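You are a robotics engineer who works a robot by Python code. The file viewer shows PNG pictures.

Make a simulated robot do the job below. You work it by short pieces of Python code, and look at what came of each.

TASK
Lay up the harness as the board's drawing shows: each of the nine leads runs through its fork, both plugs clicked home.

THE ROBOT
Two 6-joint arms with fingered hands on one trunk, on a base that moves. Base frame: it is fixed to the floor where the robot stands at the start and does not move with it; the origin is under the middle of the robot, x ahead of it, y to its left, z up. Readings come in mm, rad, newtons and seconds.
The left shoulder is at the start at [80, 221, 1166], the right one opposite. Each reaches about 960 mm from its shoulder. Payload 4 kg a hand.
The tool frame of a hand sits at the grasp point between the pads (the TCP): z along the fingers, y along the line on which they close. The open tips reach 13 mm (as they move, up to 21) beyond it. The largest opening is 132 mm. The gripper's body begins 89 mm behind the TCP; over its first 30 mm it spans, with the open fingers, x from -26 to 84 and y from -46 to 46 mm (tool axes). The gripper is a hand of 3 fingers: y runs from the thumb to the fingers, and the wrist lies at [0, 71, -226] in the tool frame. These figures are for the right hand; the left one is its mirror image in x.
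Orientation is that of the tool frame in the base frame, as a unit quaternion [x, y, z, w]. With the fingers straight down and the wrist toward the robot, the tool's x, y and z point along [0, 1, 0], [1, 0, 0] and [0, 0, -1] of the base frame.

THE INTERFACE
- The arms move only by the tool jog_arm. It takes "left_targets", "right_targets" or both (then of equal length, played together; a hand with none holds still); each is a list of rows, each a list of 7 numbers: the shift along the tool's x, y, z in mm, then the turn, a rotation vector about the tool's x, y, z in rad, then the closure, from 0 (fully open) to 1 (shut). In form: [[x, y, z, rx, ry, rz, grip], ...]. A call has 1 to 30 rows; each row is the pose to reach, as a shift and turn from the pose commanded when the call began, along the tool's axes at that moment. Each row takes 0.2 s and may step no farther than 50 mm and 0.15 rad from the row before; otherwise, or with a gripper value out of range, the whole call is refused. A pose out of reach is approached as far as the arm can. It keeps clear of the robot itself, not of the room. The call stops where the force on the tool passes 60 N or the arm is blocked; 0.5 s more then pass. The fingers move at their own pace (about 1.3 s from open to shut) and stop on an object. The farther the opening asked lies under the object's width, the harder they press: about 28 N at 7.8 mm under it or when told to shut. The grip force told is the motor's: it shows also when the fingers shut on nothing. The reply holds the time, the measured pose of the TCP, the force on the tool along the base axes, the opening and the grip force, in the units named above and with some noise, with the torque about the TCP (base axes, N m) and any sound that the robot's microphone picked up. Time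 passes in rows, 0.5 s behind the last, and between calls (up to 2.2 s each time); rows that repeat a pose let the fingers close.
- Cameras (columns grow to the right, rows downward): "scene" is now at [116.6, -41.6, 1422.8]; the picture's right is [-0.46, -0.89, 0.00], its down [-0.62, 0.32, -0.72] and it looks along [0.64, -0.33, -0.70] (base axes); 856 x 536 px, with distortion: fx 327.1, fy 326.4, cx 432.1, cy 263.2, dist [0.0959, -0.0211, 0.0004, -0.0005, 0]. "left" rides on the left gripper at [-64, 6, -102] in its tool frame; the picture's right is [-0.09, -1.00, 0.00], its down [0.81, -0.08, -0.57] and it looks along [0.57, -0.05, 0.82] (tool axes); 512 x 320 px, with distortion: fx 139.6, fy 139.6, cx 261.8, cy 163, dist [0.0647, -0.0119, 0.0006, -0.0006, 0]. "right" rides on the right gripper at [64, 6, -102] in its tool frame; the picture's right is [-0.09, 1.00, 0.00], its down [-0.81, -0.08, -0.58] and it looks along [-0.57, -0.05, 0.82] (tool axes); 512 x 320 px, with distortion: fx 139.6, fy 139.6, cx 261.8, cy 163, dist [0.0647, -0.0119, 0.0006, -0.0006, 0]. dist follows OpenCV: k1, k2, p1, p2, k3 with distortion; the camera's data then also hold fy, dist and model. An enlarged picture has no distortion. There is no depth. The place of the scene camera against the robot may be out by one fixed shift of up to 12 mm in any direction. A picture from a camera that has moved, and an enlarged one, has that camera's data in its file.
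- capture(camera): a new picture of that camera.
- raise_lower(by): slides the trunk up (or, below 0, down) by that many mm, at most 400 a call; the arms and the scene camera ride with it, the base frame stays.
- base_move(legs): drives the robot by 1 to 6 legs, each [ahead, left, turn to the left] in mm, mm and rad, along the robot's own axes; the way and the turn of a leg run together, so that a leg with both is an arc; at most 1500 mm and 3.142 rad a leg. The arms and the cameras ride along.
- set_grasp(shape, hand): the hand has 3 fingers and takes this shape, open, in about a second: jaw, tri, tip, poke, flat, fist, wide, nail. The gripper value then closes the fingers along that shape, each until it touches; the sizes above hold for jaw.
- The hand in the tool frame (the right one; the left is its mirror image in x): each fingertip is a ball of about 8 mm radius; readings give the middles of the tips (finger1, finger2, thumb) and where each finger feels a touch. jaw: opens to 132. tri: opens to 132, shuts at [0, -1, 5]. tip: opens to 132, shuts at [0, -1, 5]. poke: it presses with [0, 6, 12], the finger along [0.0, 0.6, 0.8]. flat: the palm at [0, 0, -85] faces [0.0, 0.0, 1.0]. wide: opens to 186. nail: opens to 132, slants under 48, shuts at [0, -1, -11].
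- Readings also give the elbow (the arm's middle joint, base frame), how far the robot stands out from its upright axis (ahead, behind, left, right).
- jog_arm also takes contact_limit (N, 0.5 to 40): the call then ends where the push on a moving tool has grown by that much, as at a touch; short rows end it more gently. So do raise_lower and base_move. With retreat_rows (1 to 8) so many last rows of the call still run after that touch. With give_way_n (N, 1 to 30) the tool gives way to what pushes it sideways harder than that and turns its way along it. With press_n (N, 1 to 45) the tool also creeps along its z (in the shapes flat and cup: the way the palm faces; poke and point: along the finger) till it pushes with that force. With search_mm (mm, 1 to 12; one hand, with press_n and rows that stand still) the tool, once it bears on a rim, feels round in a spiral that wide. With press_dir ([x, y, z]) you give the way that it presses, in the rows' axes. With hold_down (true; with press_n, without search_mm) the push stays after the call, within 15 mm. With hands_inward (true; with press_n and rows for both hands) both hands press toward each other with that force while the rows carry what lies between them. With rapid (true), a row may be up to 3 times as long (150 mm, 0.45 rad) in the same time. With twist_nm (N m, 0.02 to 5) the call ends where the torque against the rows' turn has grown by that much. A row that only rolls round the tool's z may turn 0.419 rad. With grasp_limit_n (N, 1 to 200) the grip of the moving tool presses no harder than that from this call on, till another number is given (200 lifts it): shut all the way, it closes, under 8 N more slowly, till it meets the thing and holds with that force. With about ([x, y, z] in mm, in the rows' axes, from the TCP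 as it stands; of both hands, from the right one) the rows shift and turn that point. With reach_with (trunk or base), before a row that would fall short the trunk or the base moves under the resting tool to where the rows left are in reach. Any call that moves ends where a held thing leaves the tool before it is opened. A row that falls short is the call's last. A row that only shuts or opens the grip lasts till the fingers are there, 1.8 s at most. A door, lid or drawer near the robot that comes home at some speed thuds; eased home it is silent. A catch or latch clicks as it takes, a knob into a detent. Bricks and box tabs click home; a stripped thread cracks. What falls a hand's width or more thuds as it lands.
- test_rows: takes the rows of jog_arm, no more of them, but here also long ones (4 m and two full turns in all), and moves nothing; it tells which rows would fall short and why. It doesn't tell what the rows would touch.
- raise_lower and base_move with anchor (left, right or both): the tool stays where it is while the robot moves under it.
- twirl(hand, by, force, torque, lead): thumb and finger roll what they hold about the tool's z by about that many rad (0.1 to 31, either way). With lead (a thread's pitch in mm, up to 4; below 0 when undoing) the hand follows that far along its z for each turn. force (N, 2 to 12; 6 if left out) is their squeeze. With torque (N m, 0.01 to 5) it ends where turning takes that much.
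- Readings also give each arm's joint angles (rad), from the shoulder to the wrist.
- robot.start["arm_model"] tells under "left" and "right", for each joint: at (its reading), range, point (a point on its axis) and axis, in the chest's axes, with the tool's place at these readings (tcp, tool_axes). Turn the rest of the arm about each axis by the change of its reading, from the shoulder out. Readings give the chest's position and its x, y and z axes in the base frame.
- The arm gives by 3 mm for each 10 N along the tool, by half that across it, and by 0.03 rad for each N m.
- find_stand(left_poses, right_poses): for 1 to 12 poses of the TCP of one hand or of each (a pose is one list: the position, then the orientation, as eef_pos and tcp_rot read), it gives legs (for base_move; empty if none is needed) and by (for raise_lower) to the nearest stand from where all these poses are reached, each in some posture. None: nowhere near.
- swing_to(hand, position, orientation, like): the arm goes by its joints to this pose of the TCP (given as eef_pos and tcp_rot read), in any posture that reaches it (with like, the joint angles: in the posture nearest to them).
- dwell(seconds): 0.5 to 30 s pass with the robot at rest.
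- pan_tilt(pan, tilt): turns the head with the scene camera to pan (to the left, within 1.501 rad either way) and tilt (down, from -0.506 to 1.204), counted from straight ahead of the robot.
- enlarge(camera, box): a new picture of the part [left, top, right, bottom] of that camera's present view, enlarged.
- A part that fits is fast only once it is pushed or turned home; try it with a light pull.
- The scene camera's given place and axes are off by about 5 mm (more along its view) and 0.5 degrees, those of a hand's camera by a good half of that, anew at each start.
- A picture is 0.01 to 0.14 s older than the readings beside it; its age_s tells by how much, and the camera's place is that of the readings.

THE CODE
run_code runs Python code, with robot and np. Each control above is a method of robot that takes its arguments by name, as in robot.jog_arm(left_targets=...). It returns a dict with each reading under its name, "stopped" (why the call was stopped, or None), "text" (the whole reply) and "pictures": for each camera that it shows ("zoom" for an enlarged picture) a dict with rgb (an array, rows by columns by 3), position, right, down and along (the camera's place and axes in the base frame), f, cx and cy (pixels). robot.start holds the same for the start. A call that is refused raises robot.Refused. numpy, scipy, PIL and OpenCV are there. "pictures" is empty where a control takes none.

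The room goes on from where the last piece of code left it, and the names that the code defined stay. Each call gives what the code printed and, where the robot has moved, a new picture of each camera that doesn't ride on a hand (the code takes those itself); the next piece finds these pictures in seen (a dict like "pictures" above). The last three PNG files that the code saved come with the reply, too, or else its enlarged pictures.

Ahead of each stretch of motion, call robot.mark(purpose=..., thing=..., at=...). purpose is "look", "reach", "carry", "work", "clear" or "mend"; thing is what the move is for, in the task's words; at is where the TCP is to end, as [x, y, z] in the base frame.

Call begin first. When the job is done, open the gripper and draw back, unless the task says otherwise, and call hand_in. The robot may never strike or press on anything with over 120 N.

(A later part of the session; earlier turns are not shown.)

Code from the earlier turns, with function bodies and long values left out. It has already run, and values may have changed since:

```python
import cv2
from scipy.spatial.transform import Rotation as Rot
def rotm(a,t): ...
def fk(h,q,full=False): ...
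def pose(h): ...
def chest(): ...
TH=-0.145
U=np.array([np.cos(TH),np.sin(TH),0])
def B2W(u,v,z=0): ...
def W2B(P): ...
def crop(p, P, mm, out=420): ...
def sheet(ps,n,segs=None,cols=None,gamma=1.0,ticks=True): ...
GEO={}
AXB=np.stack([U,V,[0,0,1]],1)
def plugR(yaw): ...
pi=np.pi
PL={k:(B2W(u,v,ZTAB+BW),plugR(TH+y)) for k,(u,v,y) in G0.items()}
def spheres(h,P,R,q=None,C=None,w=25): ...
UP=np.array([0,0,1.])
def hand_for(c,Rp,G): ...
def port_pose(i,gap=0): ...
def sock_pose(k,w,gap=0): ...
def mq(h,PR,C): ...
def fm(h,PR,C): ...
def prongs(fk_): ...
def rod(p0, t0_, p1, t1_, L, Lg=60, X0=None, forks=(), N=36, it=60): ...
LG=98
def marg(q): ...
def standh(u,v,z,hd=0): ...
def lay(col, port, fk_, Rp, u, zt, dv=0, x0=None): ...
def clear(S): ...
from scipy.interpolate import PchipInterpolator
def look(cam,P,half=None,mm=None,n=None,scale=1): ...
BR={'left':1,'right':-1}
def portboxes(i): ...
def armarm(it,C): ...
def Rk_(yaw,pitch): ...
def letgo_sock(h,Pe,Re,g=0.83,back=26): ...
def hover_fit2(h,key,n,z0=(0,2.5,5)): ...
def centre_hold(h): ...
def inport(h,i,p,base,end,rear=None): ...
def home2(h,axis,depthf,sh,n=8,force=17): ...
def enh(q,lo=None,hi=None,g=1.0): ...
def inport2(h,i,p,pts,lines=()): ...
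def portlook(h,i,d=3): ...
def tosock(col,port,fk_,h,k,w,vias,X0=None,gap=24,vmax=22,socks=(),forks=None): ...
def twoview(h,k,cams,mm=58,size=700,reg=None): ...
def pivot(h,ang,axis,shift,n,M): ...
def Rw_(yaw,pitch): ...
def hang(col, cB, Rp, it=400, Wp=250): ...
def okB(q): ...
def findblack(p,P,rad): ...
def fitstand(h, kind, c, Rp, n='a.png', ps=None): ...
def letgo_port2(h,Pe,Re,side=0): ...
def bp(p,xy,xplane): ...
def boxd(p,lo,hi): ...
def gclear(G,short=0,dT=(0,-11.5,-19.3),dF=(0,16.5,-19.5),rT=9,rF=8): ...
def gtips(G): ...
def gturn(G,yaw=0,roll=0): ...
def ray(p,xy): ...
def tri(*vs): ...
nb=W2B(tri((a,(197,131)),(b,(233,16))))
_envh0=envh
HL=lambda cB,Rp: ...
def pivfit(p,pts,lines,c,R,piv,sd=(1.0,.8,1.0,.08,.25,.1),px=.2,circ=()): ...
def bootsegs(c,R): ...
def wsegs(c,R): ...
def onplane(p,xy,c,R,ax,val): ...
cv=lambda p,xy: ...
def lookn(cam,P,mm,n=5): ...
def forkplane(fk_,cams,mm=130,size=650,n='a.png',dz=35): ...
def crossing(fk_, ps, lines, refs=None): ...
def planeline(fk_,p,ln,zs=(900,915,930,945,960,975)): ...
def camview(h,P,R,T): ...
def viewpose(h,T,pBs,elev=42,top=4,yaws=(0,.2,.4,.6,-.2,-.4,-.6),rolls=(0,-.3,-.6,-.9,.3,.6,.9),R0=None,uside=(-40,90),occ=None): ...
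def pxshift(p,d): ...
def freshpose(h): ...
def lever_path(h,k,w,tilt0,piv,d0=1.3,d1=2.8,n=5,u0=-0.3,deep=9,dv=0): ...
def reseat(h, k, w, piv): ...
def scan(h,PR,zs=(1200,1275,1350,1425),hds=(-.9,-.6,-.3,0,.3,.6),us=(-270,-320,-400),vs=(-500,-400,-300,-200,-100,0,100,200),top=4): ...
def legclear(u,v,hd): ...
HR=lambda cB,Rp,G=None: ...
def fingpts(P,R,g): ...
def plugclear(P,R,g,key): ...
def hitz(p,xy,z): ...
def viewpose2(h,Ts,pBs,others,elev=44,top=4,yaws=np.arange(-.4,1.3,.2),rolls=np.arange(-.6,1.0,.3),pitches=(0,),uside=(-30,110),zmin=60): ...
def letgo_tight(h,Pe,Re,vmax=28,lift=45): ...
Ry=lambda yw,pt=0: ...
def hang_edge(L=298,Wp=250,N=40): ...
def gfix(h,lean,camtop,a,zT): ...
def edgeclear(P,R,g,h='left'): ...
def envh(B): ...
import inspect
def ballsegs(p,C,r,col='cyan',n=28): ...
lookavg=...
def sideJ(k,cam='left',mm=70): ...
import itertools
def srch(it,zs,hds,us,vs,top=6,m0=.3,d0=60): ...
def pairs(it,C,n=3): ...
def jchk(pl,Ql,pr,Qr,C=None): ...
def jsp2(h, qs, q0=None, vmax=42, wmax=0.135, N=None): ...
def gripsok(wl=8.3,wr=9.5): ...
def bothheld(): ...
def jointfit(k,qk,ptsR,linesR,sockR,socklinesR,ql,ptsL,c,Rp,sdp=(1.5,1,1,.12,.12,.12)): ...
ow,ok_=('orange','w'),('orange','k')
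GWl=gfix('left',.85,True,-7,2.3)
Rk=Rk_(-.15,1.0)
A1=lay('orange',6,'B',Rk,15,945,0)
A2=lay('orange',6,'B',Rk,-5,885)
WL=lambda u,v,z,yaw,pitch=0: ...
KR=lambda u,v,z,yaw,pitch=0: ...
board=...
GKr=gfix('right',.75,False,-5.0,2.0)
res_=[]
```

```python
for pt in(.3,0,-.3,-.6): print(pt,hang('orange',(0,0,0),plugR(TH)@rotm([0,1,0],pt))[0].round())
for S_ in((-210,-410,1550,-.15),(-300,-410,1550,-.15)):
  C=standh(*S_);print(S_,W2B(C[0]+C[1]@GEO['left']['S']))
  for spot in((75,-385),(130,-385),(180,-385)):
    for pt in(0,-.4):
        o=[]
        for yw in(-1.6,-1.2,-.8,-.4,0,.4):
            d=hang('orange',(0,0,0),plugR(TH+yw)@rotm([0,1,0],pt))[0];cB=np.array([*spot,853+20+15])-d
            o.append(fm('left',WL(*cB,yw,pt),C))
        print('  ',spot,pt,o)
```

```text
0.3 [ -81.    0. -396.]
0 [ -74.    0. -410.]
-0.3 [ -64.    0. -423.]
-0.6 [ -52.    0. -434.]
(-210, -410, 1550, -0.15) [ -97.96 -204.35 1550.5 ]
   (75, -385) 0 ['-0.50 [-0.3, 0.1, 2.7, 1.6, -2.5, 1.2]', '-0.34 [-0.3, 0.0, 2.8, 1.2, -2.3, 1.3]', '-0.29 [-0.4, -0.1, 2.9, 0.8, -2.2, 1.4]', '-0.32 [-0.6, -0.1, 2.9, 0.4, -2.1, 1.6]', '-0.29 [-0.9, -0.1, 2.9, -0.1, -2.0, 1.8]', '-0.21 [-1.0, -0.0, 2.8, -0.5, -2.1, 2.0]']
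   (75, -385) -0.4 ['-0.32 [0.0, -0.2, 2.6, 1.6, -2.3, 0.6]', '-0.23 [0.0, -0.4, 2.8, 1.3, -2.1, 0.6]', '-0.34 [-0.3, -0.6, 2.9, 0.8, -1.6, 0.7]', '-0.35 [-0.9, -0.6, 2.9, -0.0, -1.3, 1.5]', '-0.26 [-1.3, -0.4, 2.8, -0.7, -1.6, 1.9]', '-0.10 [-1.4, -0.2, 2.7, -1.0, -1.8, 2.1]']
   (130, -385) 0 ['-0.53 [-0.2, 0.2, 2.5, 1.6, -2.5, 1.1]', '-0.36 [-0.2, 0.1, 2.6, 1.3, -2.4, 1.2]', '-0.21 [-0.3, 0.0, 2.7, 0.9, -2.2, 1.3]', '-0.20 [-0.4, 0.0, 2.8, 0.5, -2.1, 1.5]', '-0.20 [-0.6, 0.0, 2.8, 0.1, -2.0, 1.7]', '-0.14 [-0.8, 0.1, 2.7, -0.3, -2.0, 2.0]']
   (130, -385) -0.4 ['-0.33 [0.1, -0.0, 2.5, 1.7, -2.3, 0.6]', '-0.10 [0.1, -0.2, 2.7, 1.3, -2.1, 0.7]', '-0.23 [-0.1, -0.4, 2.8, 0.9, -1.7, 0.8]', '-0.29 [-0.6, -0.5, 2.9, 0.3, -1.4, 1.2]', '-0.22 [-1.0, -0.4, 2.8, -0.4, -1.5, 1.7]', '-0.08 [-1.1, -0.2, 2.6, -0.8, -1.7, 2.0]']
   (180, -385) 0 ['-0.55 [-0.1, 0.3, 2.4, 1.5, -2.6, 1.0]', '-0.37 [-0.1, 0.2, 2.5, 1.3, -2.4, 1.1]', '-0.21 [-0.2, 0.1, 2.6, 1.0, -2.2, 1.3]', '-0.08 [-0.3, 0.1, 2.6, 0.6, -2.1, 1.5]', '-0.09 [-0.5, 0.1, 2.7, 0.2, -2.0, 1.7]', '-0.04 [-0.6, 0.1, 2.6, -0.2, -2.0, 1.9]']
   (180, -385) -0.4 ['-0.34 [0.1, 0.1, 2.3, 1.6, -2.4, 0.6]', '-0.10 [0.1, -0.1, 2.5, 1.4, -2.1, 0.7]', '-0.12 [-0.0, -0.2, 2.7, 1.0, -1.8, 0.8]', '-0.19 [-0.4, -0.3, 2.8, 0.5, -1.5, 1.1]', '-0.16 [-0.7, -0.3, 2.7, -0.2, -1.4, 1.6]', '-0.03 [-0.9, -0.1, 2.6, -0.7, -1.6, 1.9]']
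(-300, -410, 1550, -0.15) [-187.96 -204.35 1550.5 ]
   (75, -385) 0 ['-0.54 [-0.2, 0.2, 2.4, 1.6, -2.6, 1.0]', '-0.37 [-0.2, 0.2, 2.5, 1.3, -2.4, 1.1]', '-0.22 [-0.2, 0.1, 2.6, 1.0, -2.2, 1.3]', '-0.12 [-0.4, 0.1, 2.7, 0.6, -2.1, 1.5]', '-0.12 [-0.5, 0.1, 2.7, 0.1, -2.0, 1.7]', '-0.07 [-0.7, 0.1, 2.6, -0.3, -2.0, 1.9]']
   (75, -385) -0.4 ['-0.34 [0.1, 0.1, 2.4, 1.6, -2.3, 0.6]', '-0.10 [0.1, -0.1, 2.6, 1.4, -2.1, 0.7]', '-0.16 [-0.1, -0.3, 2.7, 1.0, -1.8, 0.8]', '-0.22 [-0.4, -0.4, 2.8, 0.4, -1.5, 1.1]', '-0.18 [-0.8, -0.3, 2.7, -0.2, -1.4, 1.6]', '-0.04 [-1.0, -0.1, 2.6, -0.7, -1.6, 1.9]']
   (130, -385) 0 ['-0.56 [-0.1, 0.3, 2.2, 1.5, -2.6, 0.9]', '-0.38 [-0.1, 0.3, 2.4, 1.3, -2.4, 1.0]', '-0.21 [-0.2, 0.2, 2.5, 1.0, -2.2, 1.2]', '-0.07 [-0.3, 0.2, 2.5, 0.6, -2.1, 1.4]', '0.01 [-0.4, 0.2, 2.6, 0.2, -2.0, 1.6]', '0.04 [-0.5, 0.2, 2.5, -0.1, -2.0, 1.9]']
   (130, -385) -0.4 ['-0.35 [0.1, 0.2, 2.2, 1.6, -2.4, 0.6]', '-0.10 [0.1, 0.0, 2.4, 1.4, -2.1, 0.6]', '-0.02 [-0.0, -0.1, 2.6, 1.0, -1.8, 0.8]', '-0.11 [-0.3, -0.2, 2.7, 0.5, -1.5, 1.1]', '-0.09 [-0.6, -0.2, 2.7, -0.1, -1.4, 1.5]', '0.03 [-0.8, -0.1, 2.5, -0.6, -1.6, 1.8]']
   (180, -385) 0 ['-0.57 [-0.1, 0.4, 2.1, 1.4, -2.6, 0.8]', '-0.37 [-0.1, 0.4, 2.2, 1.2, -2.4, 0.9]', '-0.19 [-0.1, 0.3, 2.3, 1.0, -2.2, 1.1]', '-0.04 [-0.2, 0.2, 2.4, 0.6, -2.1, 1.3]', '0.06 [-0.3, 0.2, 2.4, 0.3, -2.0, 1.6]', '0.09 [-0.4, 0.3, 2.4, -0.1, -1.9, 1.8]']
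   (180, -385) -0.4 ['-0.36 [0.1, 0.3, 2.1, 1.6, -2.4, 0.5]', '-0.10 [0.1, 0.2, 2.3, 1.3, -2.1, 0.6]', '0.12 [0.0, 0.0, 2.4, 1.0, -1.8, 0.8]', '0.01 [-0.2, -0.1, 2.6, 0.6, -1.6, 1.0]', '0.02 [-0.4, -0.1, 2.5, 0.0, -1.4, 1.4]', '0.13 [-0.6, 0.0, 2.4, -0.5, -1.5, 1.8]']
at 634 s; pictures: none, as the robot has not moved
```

```python
GWlr=gfix('left',.8,False,-7,2.3)
for nm,G_,br,piv in(('R: left camrear A',GWlr,-1,.27),('B: left camtop B',GWl,1,-.27)):
    BR['left']=br;Pw6=hand_for(*port_pose(6,0),G_);Pw6b=(Pw6[0],rotm(UP,piv)@Pw6[1]);print(nm,'cam',W2B(Pw6[0]+Pw6[1]@[-64,6,-102]).round(),'wrist',W2B(Pw6[0]+Pw6[1]@[0,71,-226]).round())
    board=[('left',Pw6),('right',hand_for(A1[0],Rk,GKr)),('left',Pw6b),('right',hand_for(A2[0],Rk,GKr)),('right',hand_for(*sock_pose('J5',-U,0),GKr))]
    o=srch(board,(1430,1490,1550),(-1.5,-1.3,-1.1,-.9,-.7,-.5,-.3),(-160,-220,-300,-380,-460),range(-900,-100,80),top=6,m0=.25,d0=55)
    if o: C=standh(*o[0][1:5]);print([fm(h_,PR,C) for h_,PR in board],pairs(board,C))
BR['left']=-1
```

```text
[[-6.6, 13.4, 2.8], [-7.4, -12.8, 1.8], [2.3, 9.7, 14.9]]
R: left camrear A cam [ 256. -829.  944.] wrist [ 224. -850. 1093.]
254
(np.float64(0.89), -220, -420, 1550, -1.1, [0.35, 0.4, 0.22, 0.67, 0.49], 50)
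(np.float64(0.86), -160, -420, 1550, -1.1, [0.26, 0.33, 0.21, 0.56, 0.34], 74)
(np.float64(0.85), -220, -420, 1490, -0.9, [0.25, 0.22, 0.21, 0.41, 0.27], 52)
(0.81, -220, -340, 1550, -1.5, [0.35, 0.29, 0.32, 0.52, 0.38], 45)
(0.72, -220, -420, 1550, -1.3, [0.32, 0.37, 0.23, 0.65, 0.68], 39)
(0.7, -220, -500, 1550, -0.9, [0.34, 0.3, 0.27, 0.55, 0.52], 38)
['0.35 [-0.0, 0.4, 0.9, -0.6, -1.7, 0.3]', '0.40 [-0.7, -0.1, 2.1, 0.7, -1.6, 1.8]', '0.22 [-0.0, 0.6, 0.5, -0.5, -1.7, 0.6]', '0.67 [-0.7, -0.2, 1.9, 0.7, -1.3, 1.6]', '0.49 [-0.3, -0.1, 1.4, 1.3, -1.3, 0.5]'] [(50, 12, 9), (51, 12, 5), (57, 11, 5)]
B: left camtop B cam [ 334. -845. 1023.] wrist [ 215. -770. 1086.]
143
(-0.02, -380, -900, 1430, -1.1, [0.38, 0.13, 0.26, 0.07, 0.2], -1)
(-0.28, -380, -820, 1490, -1.3, [0.35, 0.13, 0.2, 0.07, 0.18], -15)
(-0.33, -380, -820, 1430, -1.3, [0.35, 0.13, 0.29, 0.07, 0.26], -18)
(-0.33, -380, -660, 1550, -0.3, [0.18, 0.4, 0.25, 0.33, 0.1], -18)
(-0.36, -460, -820, 1490, -1.3, [0.39, 0.19, 0.2, 0.13, 0.16], -20)
(-0.4, -460, -580, 1430, -1.3, [0.1, 0.54, 0.29, 0.54, 0.67], -22)
['0.38 [1.4, -0.0, 1.8, -2.5, 1.4, -2.5]', '0.13 [-1.7, 0.6, 1.4, 0.0, -1.3, 2.7]', '0.26 [1.5, 0.1, 1.7, -2.4, 1.7, -2.7]', '0.07 [-1.8, 0.6, 1.2, -0.0, -1.0, 2.8]', '0.20 [-1.7, 0.2, 1.3, 0.0, -0.4, 2.3]'] [(-1, 15, 13), (0, 15, 14), (7, 16, 13)]
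at 634 s; pictures: none, as the robot has not moved
```

```python
WLr=lambda u,v,z,yaw,pitch=0:hand_for(B2W(u,v,z),plugR(TH+yaw)@rotm([0,1,0],pitch),GWlr)
KY=lambda u,v,z,yaw,pitch=0:hand_for(B2W(u,v,z),plugR(TH+yaw)@rotm([0,1,0],pitch),GKr)
K0=hand_for(*PL[ok_],GKr);res_=[]
for z,hd,u,v in itertools.product((1300,1360,1420,1480),np.arange(-.6,.95,.2),(-190,-230,-280),range(-450,250,60)):
    if legclear(u,v,hd)<30: continue
    C=standh(u,v,z,hd);m0=marg(mq('right',K0,C))
    if m0<.15: continue
    m1=[marg(mq('left',WLr(197,-120,860,y_),C)) for y_ in(3.0,2.5,2.1)]
    m2=max(marg(mq('right',KY(*p),C)) for p in((150,-430,875,-2.9,.1),(250,-420,875,-2.7,.1),(120,-420,900,-2.7,.5)))
    res_.append((round(float(min(m0,max(m1),m2)),2),u,v,z,round(hd,1),round(float(m0),2),np.round(m1,2).tolist(),round(float(m2),2),legclear(u,v,hd)))
res_.sort(key=lambda a:-a[0]);print(len(res_))
for b in res_[:22]: print(b)
```

```text
83
(-0.15, -190, -330, 1360, np.float64(0.6), 0.27, [-0.05, -0.23, -0.35], -0.15, 88)
(-0.17, -190, -330, 1420, np.float64(0.8), 0.4, [-9.0, -9.0, 0.02], -0.17, 104)
(-0.18, -190, -390, 1300, np.float64(0.8), 0.3, [-0.12, -0.32, -0.45], -0.18, 147)
(-0.19, -190, -390, 1360, np.float64(0.8), 0.35, [0.05, -0.11, -0.27], -0.19, 147)
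(-0.2, -230, -330, 1360, np.float64(0.8), 0.4, [-9.0, -9.0, 0.0], -0.2, 132)
(-0.2, -190, -270, 1420, np.float64(0.6), 0.31, [0.21, 0.07, -0.09], -0.2, 54)
(-0.22, -230, -390, 1300, np.float64(0.8), 0.27, [-9.0, -0.08, -0.32], -0.22, 175)
(-0.24, -190, -270, 1360, np.float64(0.6), 0.45, [0.01, -0.16, -0.3], -0.24, 54)
(-0.24, -190, -330, 1360, np.float64(0.8), 0.4, [0.12, -0.07, -0.25], -0.24, 104)
(-0.25, -190, -330, 1300, np.float64(0.6), 0.35, [-0.2, -0.39, -0.52], -0.25, 88)
(-0.27, -230, -270, 1360, np.float64(0.6), 0.29, [0.17, 0.02, -0.18], -0.27, 87)
(-0.3, -230, -330, 1300, np.float64(0.6), 0.15, [-0.1, -0.28, -0.43], -0.3, 121)
(-0.35, -190, -270, 1300, np.float64(0.4), 0.42, [-0.21, -0.4, -0.54], -0.35, 34)
(-0.35, -190, -330, 1300, np.float64(0.8), 0.26, [-0.1, -0.28, -0.43], -0.35, 104)
(-0.37, -190, -270, 1360, np.float64(0.8), 0.39, [0.14, 0.02, -0.18], -0.37, 61)
(-0.39, -230, -330, 1300, np.float64(0.8), 0.36, [-9.0, -9.0, -0.29], -0.39, 132)
(-0.42, -230, -210, 1360, np.float64(0.6), 0.53, [-9.0, -9.0, -0.03], -0.42, 53)
(-0.44, -190, -270, 1300, np.float64(0.6), 0.31, [-0.14, -0.33, -0.47], -0.44, 54)
(-0.45, -230, -270, 1300, np.float64(0.6), 0.41, [-0.04, -0.21, -0.37], -0.45, 87)
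(-0.5, -230, -210, 1300, np.float64(0.4), 0.42, [-0.07, -0.25, -0.4], -0.5, 48)
(-0.56, -230, -270, 1300, np.float64(0.8), 0.34, [-9.0, -9.0, -0.21], -0.56, 89)
(-0.58, -190, -270, 1300, np.float64(0.8), 0.26, [-0.04, -0.22, -0.38], -0.58, 61)
at 634 s; pictures: none, as the robot has not moved
```

```python
GWrr=gfix('right',.8,False,-7,2.3);GKlr=gfix('left',.75,False,-5,2.0)
def HP(G_,u,v,z,yaw,pitch=0): return hand_for(B2W(u,v,z),plugR(TH+yaw)@rotm([0,1,0],pitch),G_)
W0=hand_for(*PL[ow],GWrr);K0=hand_for(*PL[ok_],GKlr);res_=[]
for z,hd,u,v in itertools.product((1300,1360,1420,1480),np.arange(-1.0,.65,.2),(-190,-230,-280),range(-450,250,60)):
    if legclear(u,v,hd)<25: continue
    C=standh(u,v,z,hd);m0=marg(mq('right',W0,C));m1=marg(mq('left',K0,C))
    if min(m0,m1)<-.1: continue
    res_.append((round(float(min(m0,m1)),2),u,v,z,round(hd,1),fm('right',W0,C),fm('left',K0,C),legclear(u,v,hd)))
res_.sort(key=lambda a:-a[0]);print(len(res_))
for b in res_[:10]: print(b)
print('top poses for the left from a stand farther back')
for S_ in((-450,-400,1550,-.3),(-550,-400,1550,-.3),(-550,-500,1550,-.3),(-550,-400,1550,-.6),(-650,-400,1550,-.3)):
    C=standh(*S_);print(S_,'right at standing plug',fm('right',KY(75,-385,874,pi,pi/2),C))
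    for pt in(0,-.4):
        o=[]
        for yw in(-1.2,-.6,0,.5):
            d=hang('orange',(0,0,0),plugR(TH+yw)@rotm([0,1,0],pt))[0];cB=np.array([75,-385,873])-d
            o.append(fm('left',WL(*cB,yw,pt),C)+' aa%.0f'%armarm([('left',WL(*cB,yw,pt)),('right',KY(75,-385,874,pi,pi/2))],C))
        print('  ',pt,o)
```

```text
[[-6.6, -13.4, 2.7], [-7.4, 12.8, 1.9], [2.4, -9.8, 14.9]]
[[-4.5, 13.4, 2.5], [-5.5, -12.8, 1.5], [5.0, 9.7, 14.1]]
23
(0.31, -230, -210, 1300, np.float64(-0.4), '0.31 [-0.9, 0.9, 0.6, 0.7, -1.7, 2.7]', '0.50 [0.2, 0.6, 1.2, -0.6, -1.5, -0.8]', 62)
(0.31, -190, -210, 1360, np.float64(-0.4), '0.31 [-0.9, 0.8, 0.7, 0.7, -1.6, 2.7]', '0.56 [0.2, 0.5, 1.2, -0.6, -1.4, -0.7]', 47)
(0.28, -190, -210, 1300, np.float64(-0.6), '0.28 [-1.1, 0.9, 0.6, 0.7, -1.7, 2.7]', '0.41 [0.4, 0.4, 1.5, -0.6, -1.6, -0.9]', 69)
(0.21, -190, -270, 1300, np.float64(-0.4), '0.21 [-1.0, 0.9, 0.7, 0.7, -1.6, 2.8]', '0.47 [0.3, 0.5, 1.4, -0.6, -1.5, -0.9]', 102)
(0.2, -190, -270, 1360, np.float64(-0.2), '0.20 [-0.8, 0.7, 0.8, 0.7, -1.6, 2.8]', '0.65 [0.1, 0.6, 1.1, -0.6, -1.4, -0.8]', 74)
(0.19, -190, -210, 1300, np.float64(-0.4), '0.19 [-0.9, 0.7, 0.9, 0.7, -1.8, 2.8]', '0.43 [0.2, 0.5, 1.4, -0.6, -1.6, -0.8]', 47)
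(0.18, -230, -270, 1300, np.float64(-0.2), '0.18 [-0.8, 0.8, 0.8, 0.7, -1.6, 2.8]', '0.60 [0.1, 0.7, 1.0, -0.6, -1.4, -0.8]', 82)
(0.13, -190, -330, 1420, np.float64(-0.0), '0.21 [-0.7, 0.8, 0.5, 0.7, -1.3, 2.7]', '0.13 [-0.1, 0.8, 0.4, -0.7, -1.0, -0.6]', 95)
(0.11, -190, -330, 1300, np.float64(-0.2), '0.11 [-0.9, 0.9, 0.7, 0.7, -1.6, 2.9]', '0.56 [0.2, 0.6, 1.3, -0.6, -1.4, -0.9]', 133)
(0.1, -190, -330, 1360, np.float64(-0.0), '0.10 [-0.7, 0.7, 0.9, 0.7, -1.5, 2.9]', '0.52 [-0.1, 0.7, 0.8, -0.6, -1.2, -0.7]', 95)
top poses for the left from a stand farther back
(-450, -400, 1550, -0.3) right at standing plug -0.24 [-0.9, 0.1, 1.1, -3.1, -0.0, -0.9]
   0 ['-0.36 [0.1, 0.3, 2.2, 1.2, -2.4, 0.8] aa154', '-0.08 [0.0, 0.3, 2.3, 0.8, -2.1, 1.2] aa148', '0.11 [-0.1, 0.2, 2.4, 0.3, -1.9, 1.5] aa140', '0.16 [-0.3, 0.2, 2.3, -0.1, -1.9, 1.9] aa127']
   -0.4 ['-0.10 [0.3, 0.2, 2.2, 1.3, -2.1, 0.5] aa171', '0.11 [0.1, -0.0, 2.5, 0.9, -1.7, 0.8] aa188', '0.06 [-0.2, -0.1, 2.5, 0.1, -1.4, 1.4] aa193', '0.20 [-0.5, 0.0, 2.4, -0.5, -1.5, 1.8] aa159']
(-550, -400, 1550, -0.3) right at standing plug 0.09 [-0.8, 0.5, 0.5, 2.7, -0.2, -0.4]
   0 ['-0.32 [0.1, 0.5, 1.8, 1.1, -2.3, 0.6] aa170', '-0.02 [0.1, 0.4, 2.0, 0.8, -2.0, 1.0] aa152', '0.20 [-0.0, 0.4, 2.1, 0.4, -1.8, 1.4] aa133', '0.28 [-0.1, 0.4, 2.1, -0.0, -1.7, 1.8] aa116']
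   -0.4 ['-0.08 [0.3, 0.4, 1.9, 1.3, -2.1, 0.4] aa180', '0.34 [0.2, 0.2, 2.2, 0.9, -1.7, 0.7] aa168', '0.32 [-0.1, 0.1, 2.2, 0.2, -1.4, 1.2] aa146', '0.44 [-0.3, 0.2, 2.1, -0.4, -1.4, 1.7] aa108']
(-550, -500, 1550, -0.3) right at standing plug -9.00
   0 ['-0.45 [0.3, 0.5, 1.8, 1.1, -2.5, 0.6] aa-99', '-0.13 [0.3, 0.4, 2.0, 0.9, -2.1, 0.9] aa-99', '0.11 [0.2, 0.4, 2.2, 0.5, -1.9, 1.3] aa-99', '0.23 [0.1, 0.3, 2.2, 0.1, -1.8, 1.7] aa-99']
   -0.4 ['-0.23 [0.5, 0.4, 1.8, 1.4, -2.2, 0.3] aa-99', '0.19 [0.4, 0.2, 2.2, 1.1, -1.8, 0.6] aa-99', '0.25 [0.2, 0.1, 2.3, 0.5, -1.5, 1.1] aa-99', '0.30 [-0.0, 0.1, 2.3, -0.2, -1.4, 1.6] aa-99']
(-550, -400, 1550, -0.6) right at standing plug -9.00
   0 ['-0.41 [0.5, 0.4, 2.0, 1.2, -2.4, 0.7] aa-99', '-0.12 [0.5, 0.3, 2.2, 0.9, -2.1, 1.1] aa-99', '0.11 [0.4, 0.3, 2.3, 0.4, -1.9, 1.4] aa-99', '0.19 [0.2, 0.3, 2.3, 0.0, -1.8, 1.8] aa-99']
   -0.4 ['-0.18 [0.7, 0.3, 2.0, 1.4, -2.2, 0.4] aa-99', '0.24 [0.6, 0.1, 2.3, 1.0, -1.8, 0.7] aa-99', '0.14 [0.3, -0.0, 2.4, 0.3, -1.4, 1.2] aa-99', '0.23 [0.1, 0.1, 2.3, -0.3, -1.4, 1.7] aa-99']
(-650, -400, 1550, -0.3) right at standing plug -9.00
   0 ['-0.22 [0.2, 0.8, 1.4, 0.9, -2.2, 0.4] aa-99', '0.09 [0.1, 0.6, 1.6, 0.8, -1.9, 0.9] aa-99', '0.33 [0.0, 0.6, 1.7, 0.4, -1.7, 1.3] aa-99', '0.43 [-0.0, 0.6, 1.7, 0.0, -1.6, 1.8] aa-99']
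   -0.4 ['-0.03 [0.3, 0.6, 1.5, 1.2, -2.0, 0.2] aa-99', '0.40 [0.2, 0.4, 1.8, 0.9, -1.6, 0.6] aa-99', '0.62 [-0.0, 0.3, 1.9, 0.3, -1.3, 1.2] aa-99', '0.73 [-0.2, 0.4, 1.8, -0.3, -1.2, 1.7] aa-99']
at 634 s; pictures: none, as the robot has not moved
```

```python
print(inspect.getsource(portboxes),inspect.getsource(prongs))
GWrr=gfix('right',.74,False,-7,2.3)
Pw6=hand_for(*port_pose(6,0),GWrr);Pw6b=(Pw6[0],rotm(UP,-.27)@Pw6[1]);print('cam',W2B(Pw6[0]+Pw6[1]@[64,6,-102]).round(),'wrist',W2B(Pw6[0]+Pw6[1]@[0,71,-226]).round(),gclear(GWrr),gclear(gfix('right',.9,True,-7,2.3)))
for yw,pt in((.15,1.0),(.5,1.0)):
    Rk=Rk_(yw,pt);A1=lay('orange',6,'B',Rk,15,945,0);A2=lay('orange',6,'B',Rk,-5,885);print(W2B(A1[0]),A1[1:3],W2B(A2[0]),A2[1:3],A1[3][:12:2].round().tolist())
    board=[('right',Pw6),('left',hand_for(A1[0],Rk,GKlr)),('right',Pw6b),('left',hand_for(A2[0],Rk,GKlr)),('left',hand_for(*sock_pose('J5',-U,0),GKlr))]
    o=srch(board,(1430,1490,1550),(.3,.5,.7,.9,1.1,1.3),(-160,-220,-300,-380,-460),range(-1300,-650,70),top=7,m0=.25,d0=55)
    if o: C=standh(*o[0][1:5]);print([fm(h_,PR,C) for h_,PR in board],pairs(board,C),legclear(o[0][1],o[0][2],o[0][4]))
zc=crop(lookavg('scene',pose('right')[0]+pose('right')[1]@[50,6,-102],260,3),pose('right')[0]+pose('right')[1]@[50,6,-102],170,900);P,R=pose('right')
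sheet([zc],'a.png',ballsegs(zc,P+R@[64,6,-102],3,'red')+ballsegs(zc,P+R@[64,6,-106],22))
```

```text
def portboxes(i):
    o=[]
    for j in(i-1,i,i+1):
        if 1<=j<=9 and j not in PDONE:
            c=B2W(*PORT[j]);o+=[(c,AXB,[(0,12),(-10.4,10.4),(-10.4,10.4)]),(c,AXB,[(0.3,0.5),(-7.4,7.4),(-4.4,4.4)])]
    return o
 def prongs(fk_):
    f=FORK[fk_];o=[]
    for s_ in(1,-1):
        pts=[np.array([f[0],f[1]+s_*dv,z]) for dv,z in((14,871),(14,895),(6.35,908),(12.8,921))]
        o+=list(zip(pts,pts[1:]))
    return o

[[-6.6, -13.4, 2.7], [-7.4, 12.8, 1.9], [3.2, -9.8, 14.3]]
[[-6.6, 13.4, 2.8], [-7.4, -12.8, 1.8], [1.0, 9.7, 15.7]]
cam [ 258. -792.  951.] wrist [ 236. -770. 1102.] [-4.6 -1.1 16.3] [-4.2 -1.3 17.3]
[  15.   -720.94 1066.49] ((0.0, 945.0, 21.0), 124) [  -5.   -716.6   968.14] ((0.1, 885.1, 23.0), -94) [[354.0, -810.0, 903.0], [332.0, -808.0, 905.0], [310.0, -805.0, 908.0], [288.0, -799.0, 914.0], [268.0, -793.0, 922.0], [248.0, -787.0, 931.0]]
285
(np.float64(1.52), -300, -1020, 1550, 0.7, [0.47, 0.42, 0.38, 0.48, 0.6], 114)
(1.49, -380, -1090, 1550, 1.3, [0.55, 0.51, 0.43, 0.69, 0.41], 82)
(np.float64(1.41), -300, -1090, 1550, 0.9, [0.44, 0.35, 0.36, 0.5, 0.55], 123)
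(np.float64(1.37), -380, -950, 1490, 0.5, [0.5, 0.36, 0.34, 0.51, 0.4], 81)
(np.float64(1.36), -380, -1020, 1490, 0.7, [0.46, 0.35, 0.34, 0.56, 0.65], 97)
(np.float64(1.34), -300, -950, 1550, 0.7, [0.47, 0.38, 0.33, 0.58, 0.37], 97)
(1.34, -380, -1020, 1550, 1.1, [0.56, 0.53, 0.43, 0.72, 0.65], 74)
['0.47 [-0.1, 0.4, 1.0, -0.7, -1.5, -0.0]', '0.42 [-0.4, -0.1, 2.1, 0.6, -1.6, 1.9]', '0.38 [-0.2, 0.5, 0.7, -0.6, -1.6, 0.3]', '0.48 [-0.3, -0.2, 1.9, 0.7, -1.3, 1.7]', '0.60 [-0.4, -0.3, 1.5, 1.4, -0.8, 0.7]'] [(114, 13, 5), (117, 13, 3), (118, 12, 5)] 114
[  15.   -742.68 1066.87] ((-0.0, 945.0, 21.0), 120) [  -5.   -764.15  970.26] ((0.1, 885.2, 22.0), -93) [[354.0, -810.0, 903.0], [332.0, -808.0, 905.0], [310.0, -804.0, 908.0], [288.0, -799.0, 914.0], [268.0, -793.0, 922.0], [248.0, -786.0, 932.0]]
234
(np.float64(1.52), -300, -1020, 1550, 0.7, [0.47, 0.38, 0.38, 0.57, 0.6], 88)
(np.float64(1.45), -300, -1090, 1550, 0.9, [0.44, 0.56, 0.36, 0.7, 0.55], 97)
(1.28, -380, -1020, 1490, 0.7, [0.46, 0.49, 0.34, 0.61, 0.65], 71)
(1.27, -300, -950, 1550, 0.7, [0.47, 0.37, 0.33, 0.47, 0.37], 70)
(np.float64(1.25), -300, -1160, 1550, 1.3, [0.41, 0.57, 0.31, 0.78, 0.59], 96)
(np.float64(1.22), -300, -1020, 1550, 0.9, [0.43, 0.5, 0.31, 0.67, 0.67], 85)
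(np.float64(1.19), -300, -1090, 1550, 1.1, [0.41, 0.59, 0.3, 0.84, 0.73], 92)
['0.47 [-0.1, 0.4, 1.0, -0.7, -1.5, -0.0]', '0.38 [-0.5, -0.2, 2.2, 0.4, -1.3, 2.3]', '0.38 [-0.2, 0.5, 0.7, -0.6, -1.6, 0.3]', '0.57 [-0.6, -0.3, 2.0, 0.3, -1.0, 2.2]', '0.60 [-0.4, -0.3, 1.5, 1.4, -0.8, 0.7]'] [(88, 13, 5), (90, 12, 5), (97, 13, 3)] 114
at 634 s; pictures: a.png
```

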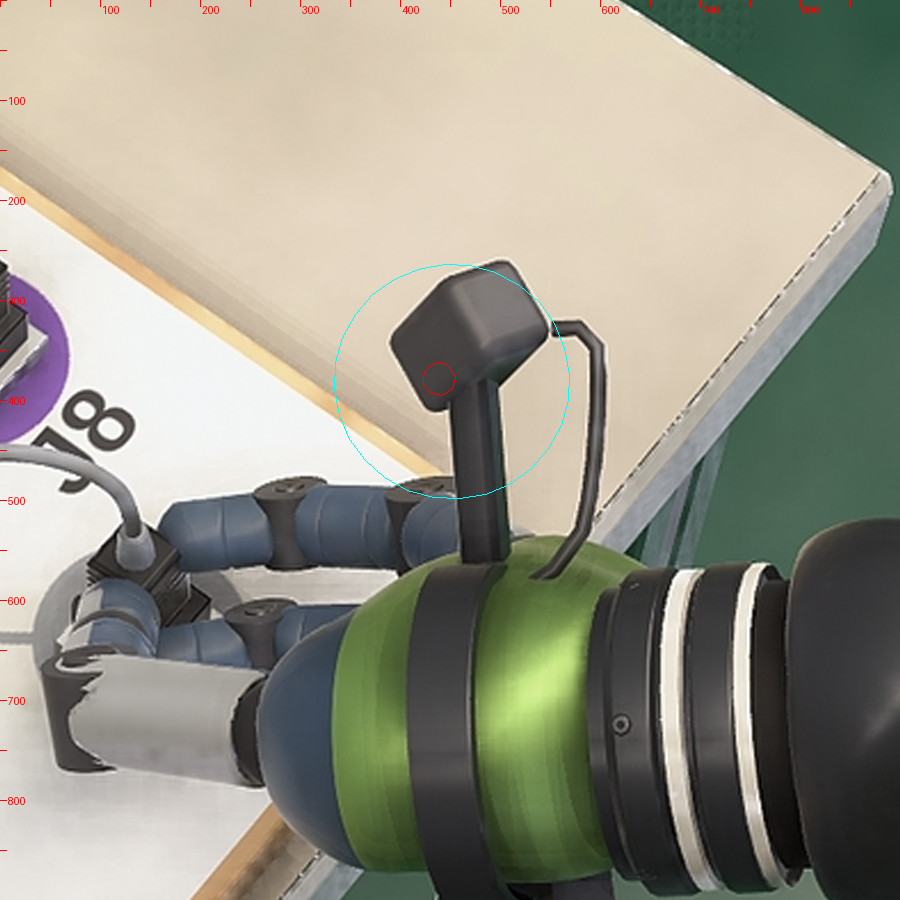

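```python
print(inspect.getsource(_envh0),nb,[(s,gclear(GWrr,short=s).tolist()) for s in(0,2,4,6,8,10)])
GWrr=gfix('right',.76,False,-7.3,2.3);W0=hand_for(*PL[ow],GWrr)
o=srch([('right',W0),('right',(W0[0]+UP*40,W0[1])),('left',K0)],(1330,1360,1390),(-.5,-.4,-.3,-.2),(-195,-215,-235),range(-290,-150,25),top=6)
S1=tuple(o[0][1:5]);C1=standh(*S1);print(S1,legclear(S1[0],S1[1],S1[3]))
out=[]
for u,v,yw,pt in itertools.product(range(300,560,40),range(-440,-330,35),np.arange(-1.8,.1,.3),(0,.25,.5)):
    ch=np.hypot(u-645,v+110)
    if ch>425: continue
    Wm=HP(GWrr,u,v,885,yw,pt);m=marg(mq('right',Wm,C1))
    if m<.15: continue
    aa=min(armarm([('left',HP(GKlr,642,-113,860,y_)),('right',Wm)],C1) for y_ in(0.1,.5))
    cl=clear(spheres('right',*Wm,mq('right',Wm,C1),C1,w=14))[2:].min()
    out.append((round(min(m/.25,aa/55,cl/25),2),u,v,round(yw,1),pt,round(ch),round(m,2),round(aa),round(cl)))
out.sort(key=lambda a:-a[0])
for b in out[:14]: print(b)
```

```text
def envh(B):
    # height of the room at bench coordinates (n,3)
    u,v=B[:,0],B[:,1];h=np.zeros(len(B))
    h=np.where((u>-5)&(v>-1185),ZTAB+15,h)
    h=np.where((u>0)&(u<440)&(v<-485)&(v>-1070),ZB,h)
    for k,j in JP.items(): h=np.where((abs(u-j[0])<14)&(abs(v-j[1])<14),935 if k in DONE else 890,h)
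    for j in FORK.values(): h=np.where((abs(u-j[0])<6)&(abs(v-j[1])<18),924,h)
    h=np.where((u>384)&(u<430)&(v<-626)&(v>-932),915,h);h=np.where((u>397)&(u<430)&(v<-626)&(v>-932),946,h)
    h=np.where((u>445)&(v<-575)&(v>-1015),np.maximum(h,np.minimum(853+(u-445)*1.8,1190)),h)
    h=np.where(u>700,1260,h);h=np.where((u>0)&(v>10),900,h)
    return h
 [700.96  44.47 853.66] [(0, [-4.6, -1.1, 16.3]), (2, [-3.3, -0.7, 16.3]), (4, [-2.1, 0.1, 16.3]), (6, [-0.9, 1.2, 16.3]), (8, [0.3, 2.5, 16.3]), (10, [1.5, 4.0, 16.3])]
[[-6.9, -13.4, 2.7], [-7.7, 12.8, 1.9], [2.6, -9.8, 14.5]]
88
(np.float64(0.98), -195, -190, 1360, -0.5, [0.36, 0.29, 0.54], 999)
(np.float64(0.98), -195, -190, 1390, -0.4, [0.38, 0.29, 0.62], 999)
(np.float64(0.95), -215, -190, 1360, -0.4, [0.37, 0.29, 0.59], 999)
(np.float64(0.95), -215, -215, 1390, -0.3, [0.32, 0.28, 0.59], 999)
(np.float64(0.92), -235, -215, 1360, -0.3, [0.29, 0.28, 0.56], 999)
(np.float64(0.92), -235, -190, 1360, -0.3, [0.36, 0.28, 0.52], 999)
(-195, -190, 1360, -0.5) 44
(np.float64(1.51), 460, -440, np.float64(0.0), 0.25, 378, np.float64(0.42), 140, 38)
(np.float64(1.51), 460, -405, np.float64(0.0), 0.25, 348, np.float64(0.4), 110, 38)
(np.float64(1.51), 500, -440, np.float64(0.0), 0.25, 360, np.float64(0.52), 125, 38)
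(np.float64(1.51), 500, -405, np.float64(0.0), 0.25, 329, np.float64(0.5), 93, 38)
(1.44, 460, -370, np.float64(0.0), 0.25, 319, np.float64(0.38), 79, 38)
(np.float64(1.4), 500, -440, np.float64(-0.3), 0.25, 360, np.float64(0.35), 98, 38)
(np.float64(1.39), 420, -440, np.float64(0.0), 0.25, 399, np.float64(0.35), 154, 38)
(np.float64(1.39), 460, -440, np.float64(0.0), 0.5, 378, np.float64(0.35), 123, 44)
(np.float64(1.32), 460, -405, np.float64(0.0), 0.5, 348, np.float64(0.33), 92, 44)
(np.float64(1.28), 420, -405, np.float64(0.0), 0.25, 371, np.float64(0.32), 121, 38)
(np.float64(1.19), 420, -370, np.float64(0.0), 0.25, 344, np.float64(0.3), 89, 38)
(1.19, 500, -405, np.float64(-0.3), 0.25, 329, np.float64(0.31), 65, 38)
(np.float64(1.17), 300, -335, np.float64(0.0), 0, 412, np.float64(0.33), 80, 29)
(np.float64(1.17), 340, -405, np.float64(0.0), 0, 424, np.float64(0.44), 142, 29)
at 634 s; pictures: none, as the robot has not moved
```

```python
for b in [x for x in out if x[3]<-.5][:6]: print(b)
S1=(-205,-200,1385,-.4);C1=standh(*S1);print(legclear(S1[0],S1[1],S1[3]),fm('right',W0,C1),fm('left',K0,C1))
wpW=[(197,-111,860,-pi,0),(200,-114,878,-pi+.03,.05),(225,-170,900,-2.7,.35),(290,-270,910,-1.9,.6),(380,-360,905,-1.1,.5),(460,-415,890,-.5,.35)]
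def dens(wp,n=4):
    wp=np.array(wp,float);t=np.arange(len(wp));return PchipInterpolator(t,wp)(np.linspace(0,len(wp)-1,(len(wp)-1)*n+1))
for p in dens(wpW,2): PR=HP(GWrr,*p);print(p.round(1),fm('right',PR,C1),round(np.hypot(p[0]-645,p[1]+110)),round(armarm([('left',HP(GKlr,642,-113,900,.3)),('right',PR)],C1)),clear(spheres('right',*PR,mq('right',PR,C1),C1,w=14))[2:].min().round())
outp=[]
for u,v,z,yw in itertools.product((200,300,400,500),(-50,30,110,190),(1000,1080,1160),(0,.3)):
    PR=HP(GKlr,u,v,z,yw,.2);m=marg(mq('left',PR,C1))
    if m<.2: continue
    aa=min(armarm([('left',PR),('right',HP(GWrr,*p))],C1) for p in wpW[:3]+[(197,-111,930,-pi,0)])
    if aa>55: outp.append((round(np.linalg.norm(np.array([u,v,z])-[645,-110,880])),u,v,z,yw,round(m,2),round(aa)))
print(sorted(outp)[:8])
```

```text
(np.float64(1.09), 460, -440, np.float64(-0.6), 0, 378, np.float64(0.27), 70, 29)
(0.98, 500, -440, np.float64(-0.6), 0, 360, np.float64(0.39), 54, 29)
(np.float64(0.78), 420, -440, np.float64(-0.6), 0, 399, np.float64(0.19), 81, 29)
(np.float64(0.72), 460, -440, np.float64(-0.6), 0.25, 378, np.float64(0.18), 85, 38)
(np.float64(0.68), 460, -405, np.float64(-0.6), 0.25, 348, np.float64(0.17), 55, 38)
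(np.float64(0.67), 420, -405, np.float64(-0.6), 0, 371, np.float64(0.17), 47, 29)
43 0.29 [-0.9, 0.8, 0.6, 0.7, -1.5, 2.6] 0.64 [0.2, 0.5, 1.1, -0.6, -1.4, -0.7]
[ 197.  -111.   860.    -3.1    0. ] 0.29 [-0.9, 0.8, 0.6, 0.7, -1.5, 2.6] 448 -40 4.0
[ 197.8 -111.8  868.5   -3.1    0. ] 0.37 [-0.9, 0.8, 0.7, 0.7, -1.6, 2.6] 447 -47 13.0
[ 200.  -114.   878.    -3.1    0. ] 0.37 [-0.9, 0.7, 0.8, 0.7, -1.6, 2.6] 445 -51 24.0
[ 208.7 -133.7  889.8   -3.     0.2] 0.31 [-0.9, 0.7, 1.0, 0.6, -1.7, 2.5] 437 -60 40.0
[ 225.  -170.   900.    -2.7    0.4] 0.18 [-0.9, 0.6, 1.2, 0.6, -1.8, 2.3] 424 -59 55.0
[ 252.6 -217.1  906.7   -2.3    0.5] 0.02 [-0.8, 0.5, 1.3, 0.6, -2.0, 1.8] 407 -17 66.0
[ 290.  -270.   910.    -1.9    0.6] -0.18 [-0.7, 0.6, 1.3, 0.5, -2.2, 1.3] 389 33 71.0
[ 333.8 -318.3  908.4   -1.5    0.6] -0.29 [-0.6, 0.7, 1.1, 0.2, -2.3, 0.7] 374 62 69.0
[ 380.  -360.   905.    -1.1    0.5] -0.22 [-0.6, 0.8, 0.9, -0.1, -2.2, 0.2] 364 61 64.0
[ 421.2 -391.3  899.1   -0.8    0.4] -0.05 [-0.6, 0.8, 0.8, -0.4, -2.1, -0.2] 359 69 57.0
[ 460.  -415.   890.    -0.5    0.4] 0.18 [-0.5, 0.8, 0.8, -0.5, -1.8, -0.5] 357 83 45.0
[(354, 500, 190, 1000, 0, np.float64(0.26), 109)]
at 634 s; pictures: none, as the robot has not moved
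```

```python
def plugB(PR,G_):
    Rp=PR[1]@G_[1].T;c=W2B(PR[0]-Rp@G_[0]);e=Rot.from_matrix(AXB.T@Rp).as_euler('ZYX');return np.r_[c.round(),e.round(2)]
def cw(C,h_,q): P,R=fk(h_,q);return C[0]+C[1]@P,C[1]@R
qa=mq('right',HP(GWrr,202,-118,885,-pi+.05,.05),C1);qb=mq('right',HP(GWrr,470,-420,885,-.35,.2),C1);print(qa,qb)
for t in np.linspace(0,1,9):
    q=qa+(qb-qa)*t;q[5]-=.2*np.sin(pi*t);PR=cw(C1,'right',q);pb=plugB(PR,GWrr);print(pb,round(marg(q),2),round(np.hypot(pb[0]-645,pb[1]+110)),clear(spheres('right',*PR,q,C1,w=14))[2:].min().round())
outp=[];SR=[spheres('right',*PR,mq('right',PR,C1),C1) for PR in(W0,(W0[0]+UP*60,W0[1]))]
for q1,q2,q4,q6 in itertools.product(np.arange(.4,1.3,.15),np.arange(-.2,.7,.15),np.arange(1.2,2.2,.2),(-1.4,-1.7)):
    q=np.array([q1,q2,0,q4,-.6,q6,-.7]);PR=cw(C1,'left',q);S=spheres('left',*PR,q,C1);aa=min(np.linalg.norm(a[0]-b[0])-a[1]-b[1] for a in S for s in SR for b in s)
    if aa>60 and clear(S).min()>90 and marg(q)>.2: outp.append((round(np.abs(q-mq('left',K0,C1)).max(),2),W2B(PR[0]).round().tolist(),q.round(2).tolist(),round(aa),round(clear(S).min())))
for b in sorted(outp)[:10]: print(b)
sheet([crop(look('scene',B2W(300,100,900),mm=1100),B2W(300,100,900),900,900)],'a.png')
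```

```text
[-0.87  0.75  0.    0.79  0.65 -1.63  2.62] [-0.54  0.69  0.    0.95 -0.59 -1.69 -0.56]
[ 202.   -119.    885.     -3.09    0.05    0.  ] 0.38 443 31.0
[ 249.   -188.    865.     -2.74    0.22    0.07] 0.29 404 15.0
[ 298.   -246.    858.     -2.37    0.31    0.16] 0.22 373 7.0
[ 344.   -291.    858.     -2.      0.34    0.25] 0.17 351 5.0
[ 387.   -325.    863.     -1.64    0.31    0.3 ] 0.15 336 8.0
[ 422.   -350.    869.     -1.3     0.27    0.31] 0.15 328 12.0
[ 450.   -371.    876.     -0.97    0.21    0.27] 0.19 326 18.0
[ 466.   -393.    881.     -0.65    0.18    0.17] 0.25 335 26.0
[ 470.   -420.    885.     -0.35    0.2    -0.  ] 0.32 356 36.0
(np.float64(0.52), [591.0, 251.0, 1081.0], [0.7, 0.55, 0.0, 1.6, -0.6, -1.7, -0.7], 88, 124)
(np.float64(0.52), [592.0, 238.0, 1025.0], [0.7, 0.4, 0.0, 1.6, -0.6, -1.4, -0.7], 85, 103)
(np.float64(0.52), [636.0, 251.0, 1031.0], [0.7, 0.55, 0.0, 1.4, -0.6, -1.4, -0.7], 88, 109)
(np.float64(0.52), [636.0, 252.0, 1132.0], [0.7, 0.55, 0.0, 1.6, -0.6, -1.4, -0.7], 88, 124)
(np.float64(0.67), [542.0, 342.0, 1081.0], [0.85, 0.55, 0.0, 1.6, -0.6, -1.7, -0.7], 119, 124)
(np.float64(0.67), [545.0, 330.0, 1025.0], [0.85, 0.4, 0.0, 1.6, -0.6, -1.4, -0.7], 122, 93)
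(np.float64(0.67), [586.0, 350.0, 1031.0], [0.85, 0.55, 0.0, 1.4, -0.6, -1.4, -0.7], 119, 108)
(np.float64(0.67), [587.0, 350.0, 1132.0], [0.85, 0.55, 0.0, 1.6, -0.6, -1.4, -0.7], 119, 124)
(np.float64(0.72), [499.0, 322.0, 1073.0], [0.85, 0.4, 0.0, 1.8, -0.6, -1.7, -0.7], 122, 93)
(np.float64(0.72), [534.0, 339.0, 1173.0], [0.85, 0.55, 0.0, 1.8, -0.6, -1.7, -0.7], 119, 124)
at 634 s; pictures: a.png
```

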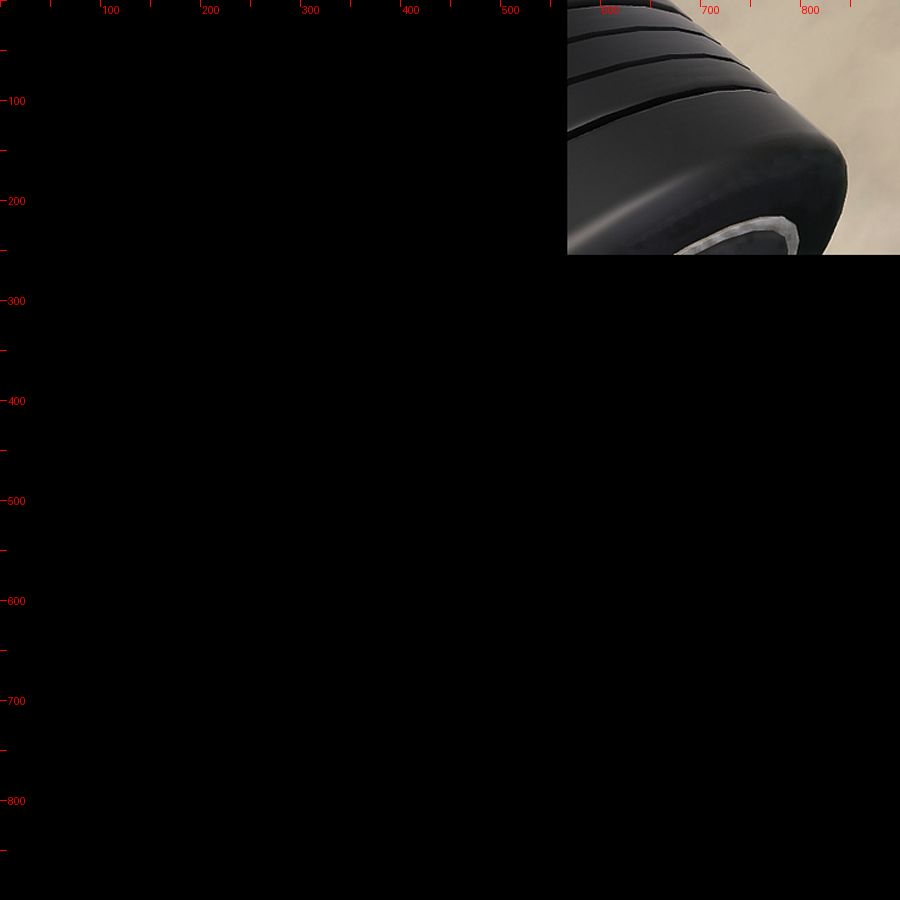

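```python
p0=robot.capture(camera='scene')['pictures']['scene'];c_,Cm=chest();print({k:v for k,v in p0.items() if k!='rgb'})
def camat(S_):
    C=standh(*S_);T=C[1]@Cm.T;return C[0]+T@(np.array(p0['position'])-c_),[T@np.array(p0[k]) for k in('right','down','along')]
def rayat(S_,px):
    o,(r_,d_,a_)=camat(S_);xy=cv2.undistortPoints(np.array([[px]],float),np.array([[327.1,0,432.1],[0,326.4,263.2],[0,0,1]]),np.array([.0959,-.0211,.0004,-.0005,0]))[0,0];return o,a_+r_*xy[0]+d_*xy[1]
def onz(S_,px,z=853): o,d=rayat(S_,px);return W2B(o+d*(z-W2B(o)[2])/d[2]).round()
Sa=(-210,-366,1470,-.353);Sb=(-715,-732,1500,.685)
for nm,pa in(('sign foot right',(112,362)),('base far right',(118,293)),('bench corner',(195,225))): print(nm,onz(Sa,pa))
for nm,pb in(('sign foot right',(414,92)),('sign foot left',(345,55)),('base far',(441,70)),('tray',(371,134)),('tray',(408,104)),('tray',(322,103)),('tray',(358,79))): print(nm,onz(Sb,pb))
for z in(1000,1050,1100,1150,1200): print(z,'edge a',onz(Sa,(5,262),z),'edge b',onz(Sb,(434,3),z))
```

```text
{'position': array([ 144.8, -529.6, 1783.4]), 'right': array([-0.86, -0.5 ,  0.  ]), 'down': array([-0.44,  0.75, -0.5 ]), 'along': array([ 0.25, -0.43, -0.87]), 'f': 327.1, 'cx': 432.1, 'cy': 263.2, 'fy': 326.4, 'dist': array([ 0.1 , -0.02,  0.  , -0.  ,  0.  ]), 'model': 'radial', 'age_s': 0.028}
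sign foot right [357. 246. 853.]
base far right [553. 250. 853.]
bench corner [727.  65. 853.]
sign foot right [367. 253. 853.]
sign foot left [364. 669. 853.]
base far [562. 260. 853.]
tray [ 61. 212. 853.]
tray [291. 221. 853.]
tray [ 64. 495. 853.]
tray [276. 498. 853.]
1000 edge a [ 607.  365. 1000.] edge b [ 718.  428. 1000.]
1050 edge a [ 556.  311. 1050.] edge b [ 626.  354. 1050.]
1100 edge a [ 505.  256. 1100.] edge b [ 534.  279. 1100.]
1150 edge a [ 454.  201. 1150.] edge b [ 442.  205. 1150.]
1200 edge a [ 404.  147. 1200.] edge b [ 350.  130. 1200.]
at 634 s; pictures: none, as the robot has not moved
```

```python
_envh2=envh
def envh(B):
    h=_envh2(B);u,v=B[:,0],B[:,1];h=np.where((u>345)&(u<570)&(v>232)&(v<1100),np.maximum(h,1180),h);return np.where((u>50)&(u<300)&(v>200)&(v<900),np.maximum(h,930),h)
def boxclear(S,lo=(345,232,850),hi=(570,1100,1180)): return min(boxd(W2B(c),np.array(lo),np.array(hi))-r_ for c,r_ in S)
outp=[];qK=mq('left',K0,C1)
for q1,q2,q4,q5,q6 in itertools.product(np.arange(.2,1.6,.1),np.arange(-.3,1.2,.15),np.arange(1.1,2.35,.2),(-.6,0),(-1.4,-1.8)):
    q=np.array([q1,q2,0,q4,q5,q6,-.7])
    if marg(q)<.2: continue
    PR=cw(C1,'left',q);S=spheres('left',*PR,q,C1)
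    if boxclear(S)<70 or max(W2B(c)[0]+r_ for c,r_ in S)>650: continue
    A=np.array([x[0] for x in S]);ra=np.array([x[1] for x in S]);aa=min((np.linalg.norm(A-b[0],axis=1)-ra-b[1]).min() for s in SR for b in s)
    if aa>60 and clear(S).min()>70: outp.append((round(np.linalg.norm(q-qK),2),W2B(PR[0]).round().tolist(),q.round(2).tolist(),round(aa),round(clear(S).min()),round(boxclear(S))))
for b in sorted(outp)[:10]: print(b)
```

```text
(np.float64(0.9), [622.0, 326.0, 1331.0], [0.8, 0.75, 0.0, 1.7, -0.6, -1.4, -0.7], 120, 83, 83)
(np.float64(0.92), [630.0, 176.0, 1315.0], [0.6, 0.6, 0.0, 1.9, -0.6, -1.4, -0.7], 66, 155, 104)
(np.float64(0.94), [616.0, 339.0, 1274.0], [0.8, 0.9, 0.0, 1.5, -0.6, -1.8, -0.7], 146, 73, 73)
(np.float64(0.95), [622.0, 326.0, 1444.0], [0.8, 0.9, 0.0, 1.7, -0.6, -1.4, -0.7], 146, 180, 95)
(np.float64(0.95), [632.0, 177.0, 1420.0], [0.6, 0.75, 0.0, 1.9, -0.6, -1.4, -0.7], 72, 194, 153)
(np.float64(0.97), [606.0, 243.0, 1315.0], [0.7, 0.6, 0.0, 1.9, -0.6, -1.4, -0.7], 86, 98, 82)
(np.float64(0.98), [617.0, 410.0, 1472.0], [0.9, 1.05, 0.0, 1.5, -0.6, -1.4, -0.7], 206, 197, 78)
(np.float64(0.99), [619.0, 174.0, 1525.0], [0.6, 0.9, 0.0, 1.9, -0.6, -1.4, -0.7], 95, 239, 151)
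(np.float64(0.99), [624.0, 263.0, 1358.0], [0.7, 0.9, 0.0, 1.7, -0.6, -1.8, -0.7], 121, 153, 121)
(np.float64(1.0), [602.0, 495.0, 1378.0], [1.0, 1.05, 0.0, 1.3, -0.6, -1.4, -0.7], 232, 130, 73)
at 634 s; pictures: none, as the robot has not moved
```

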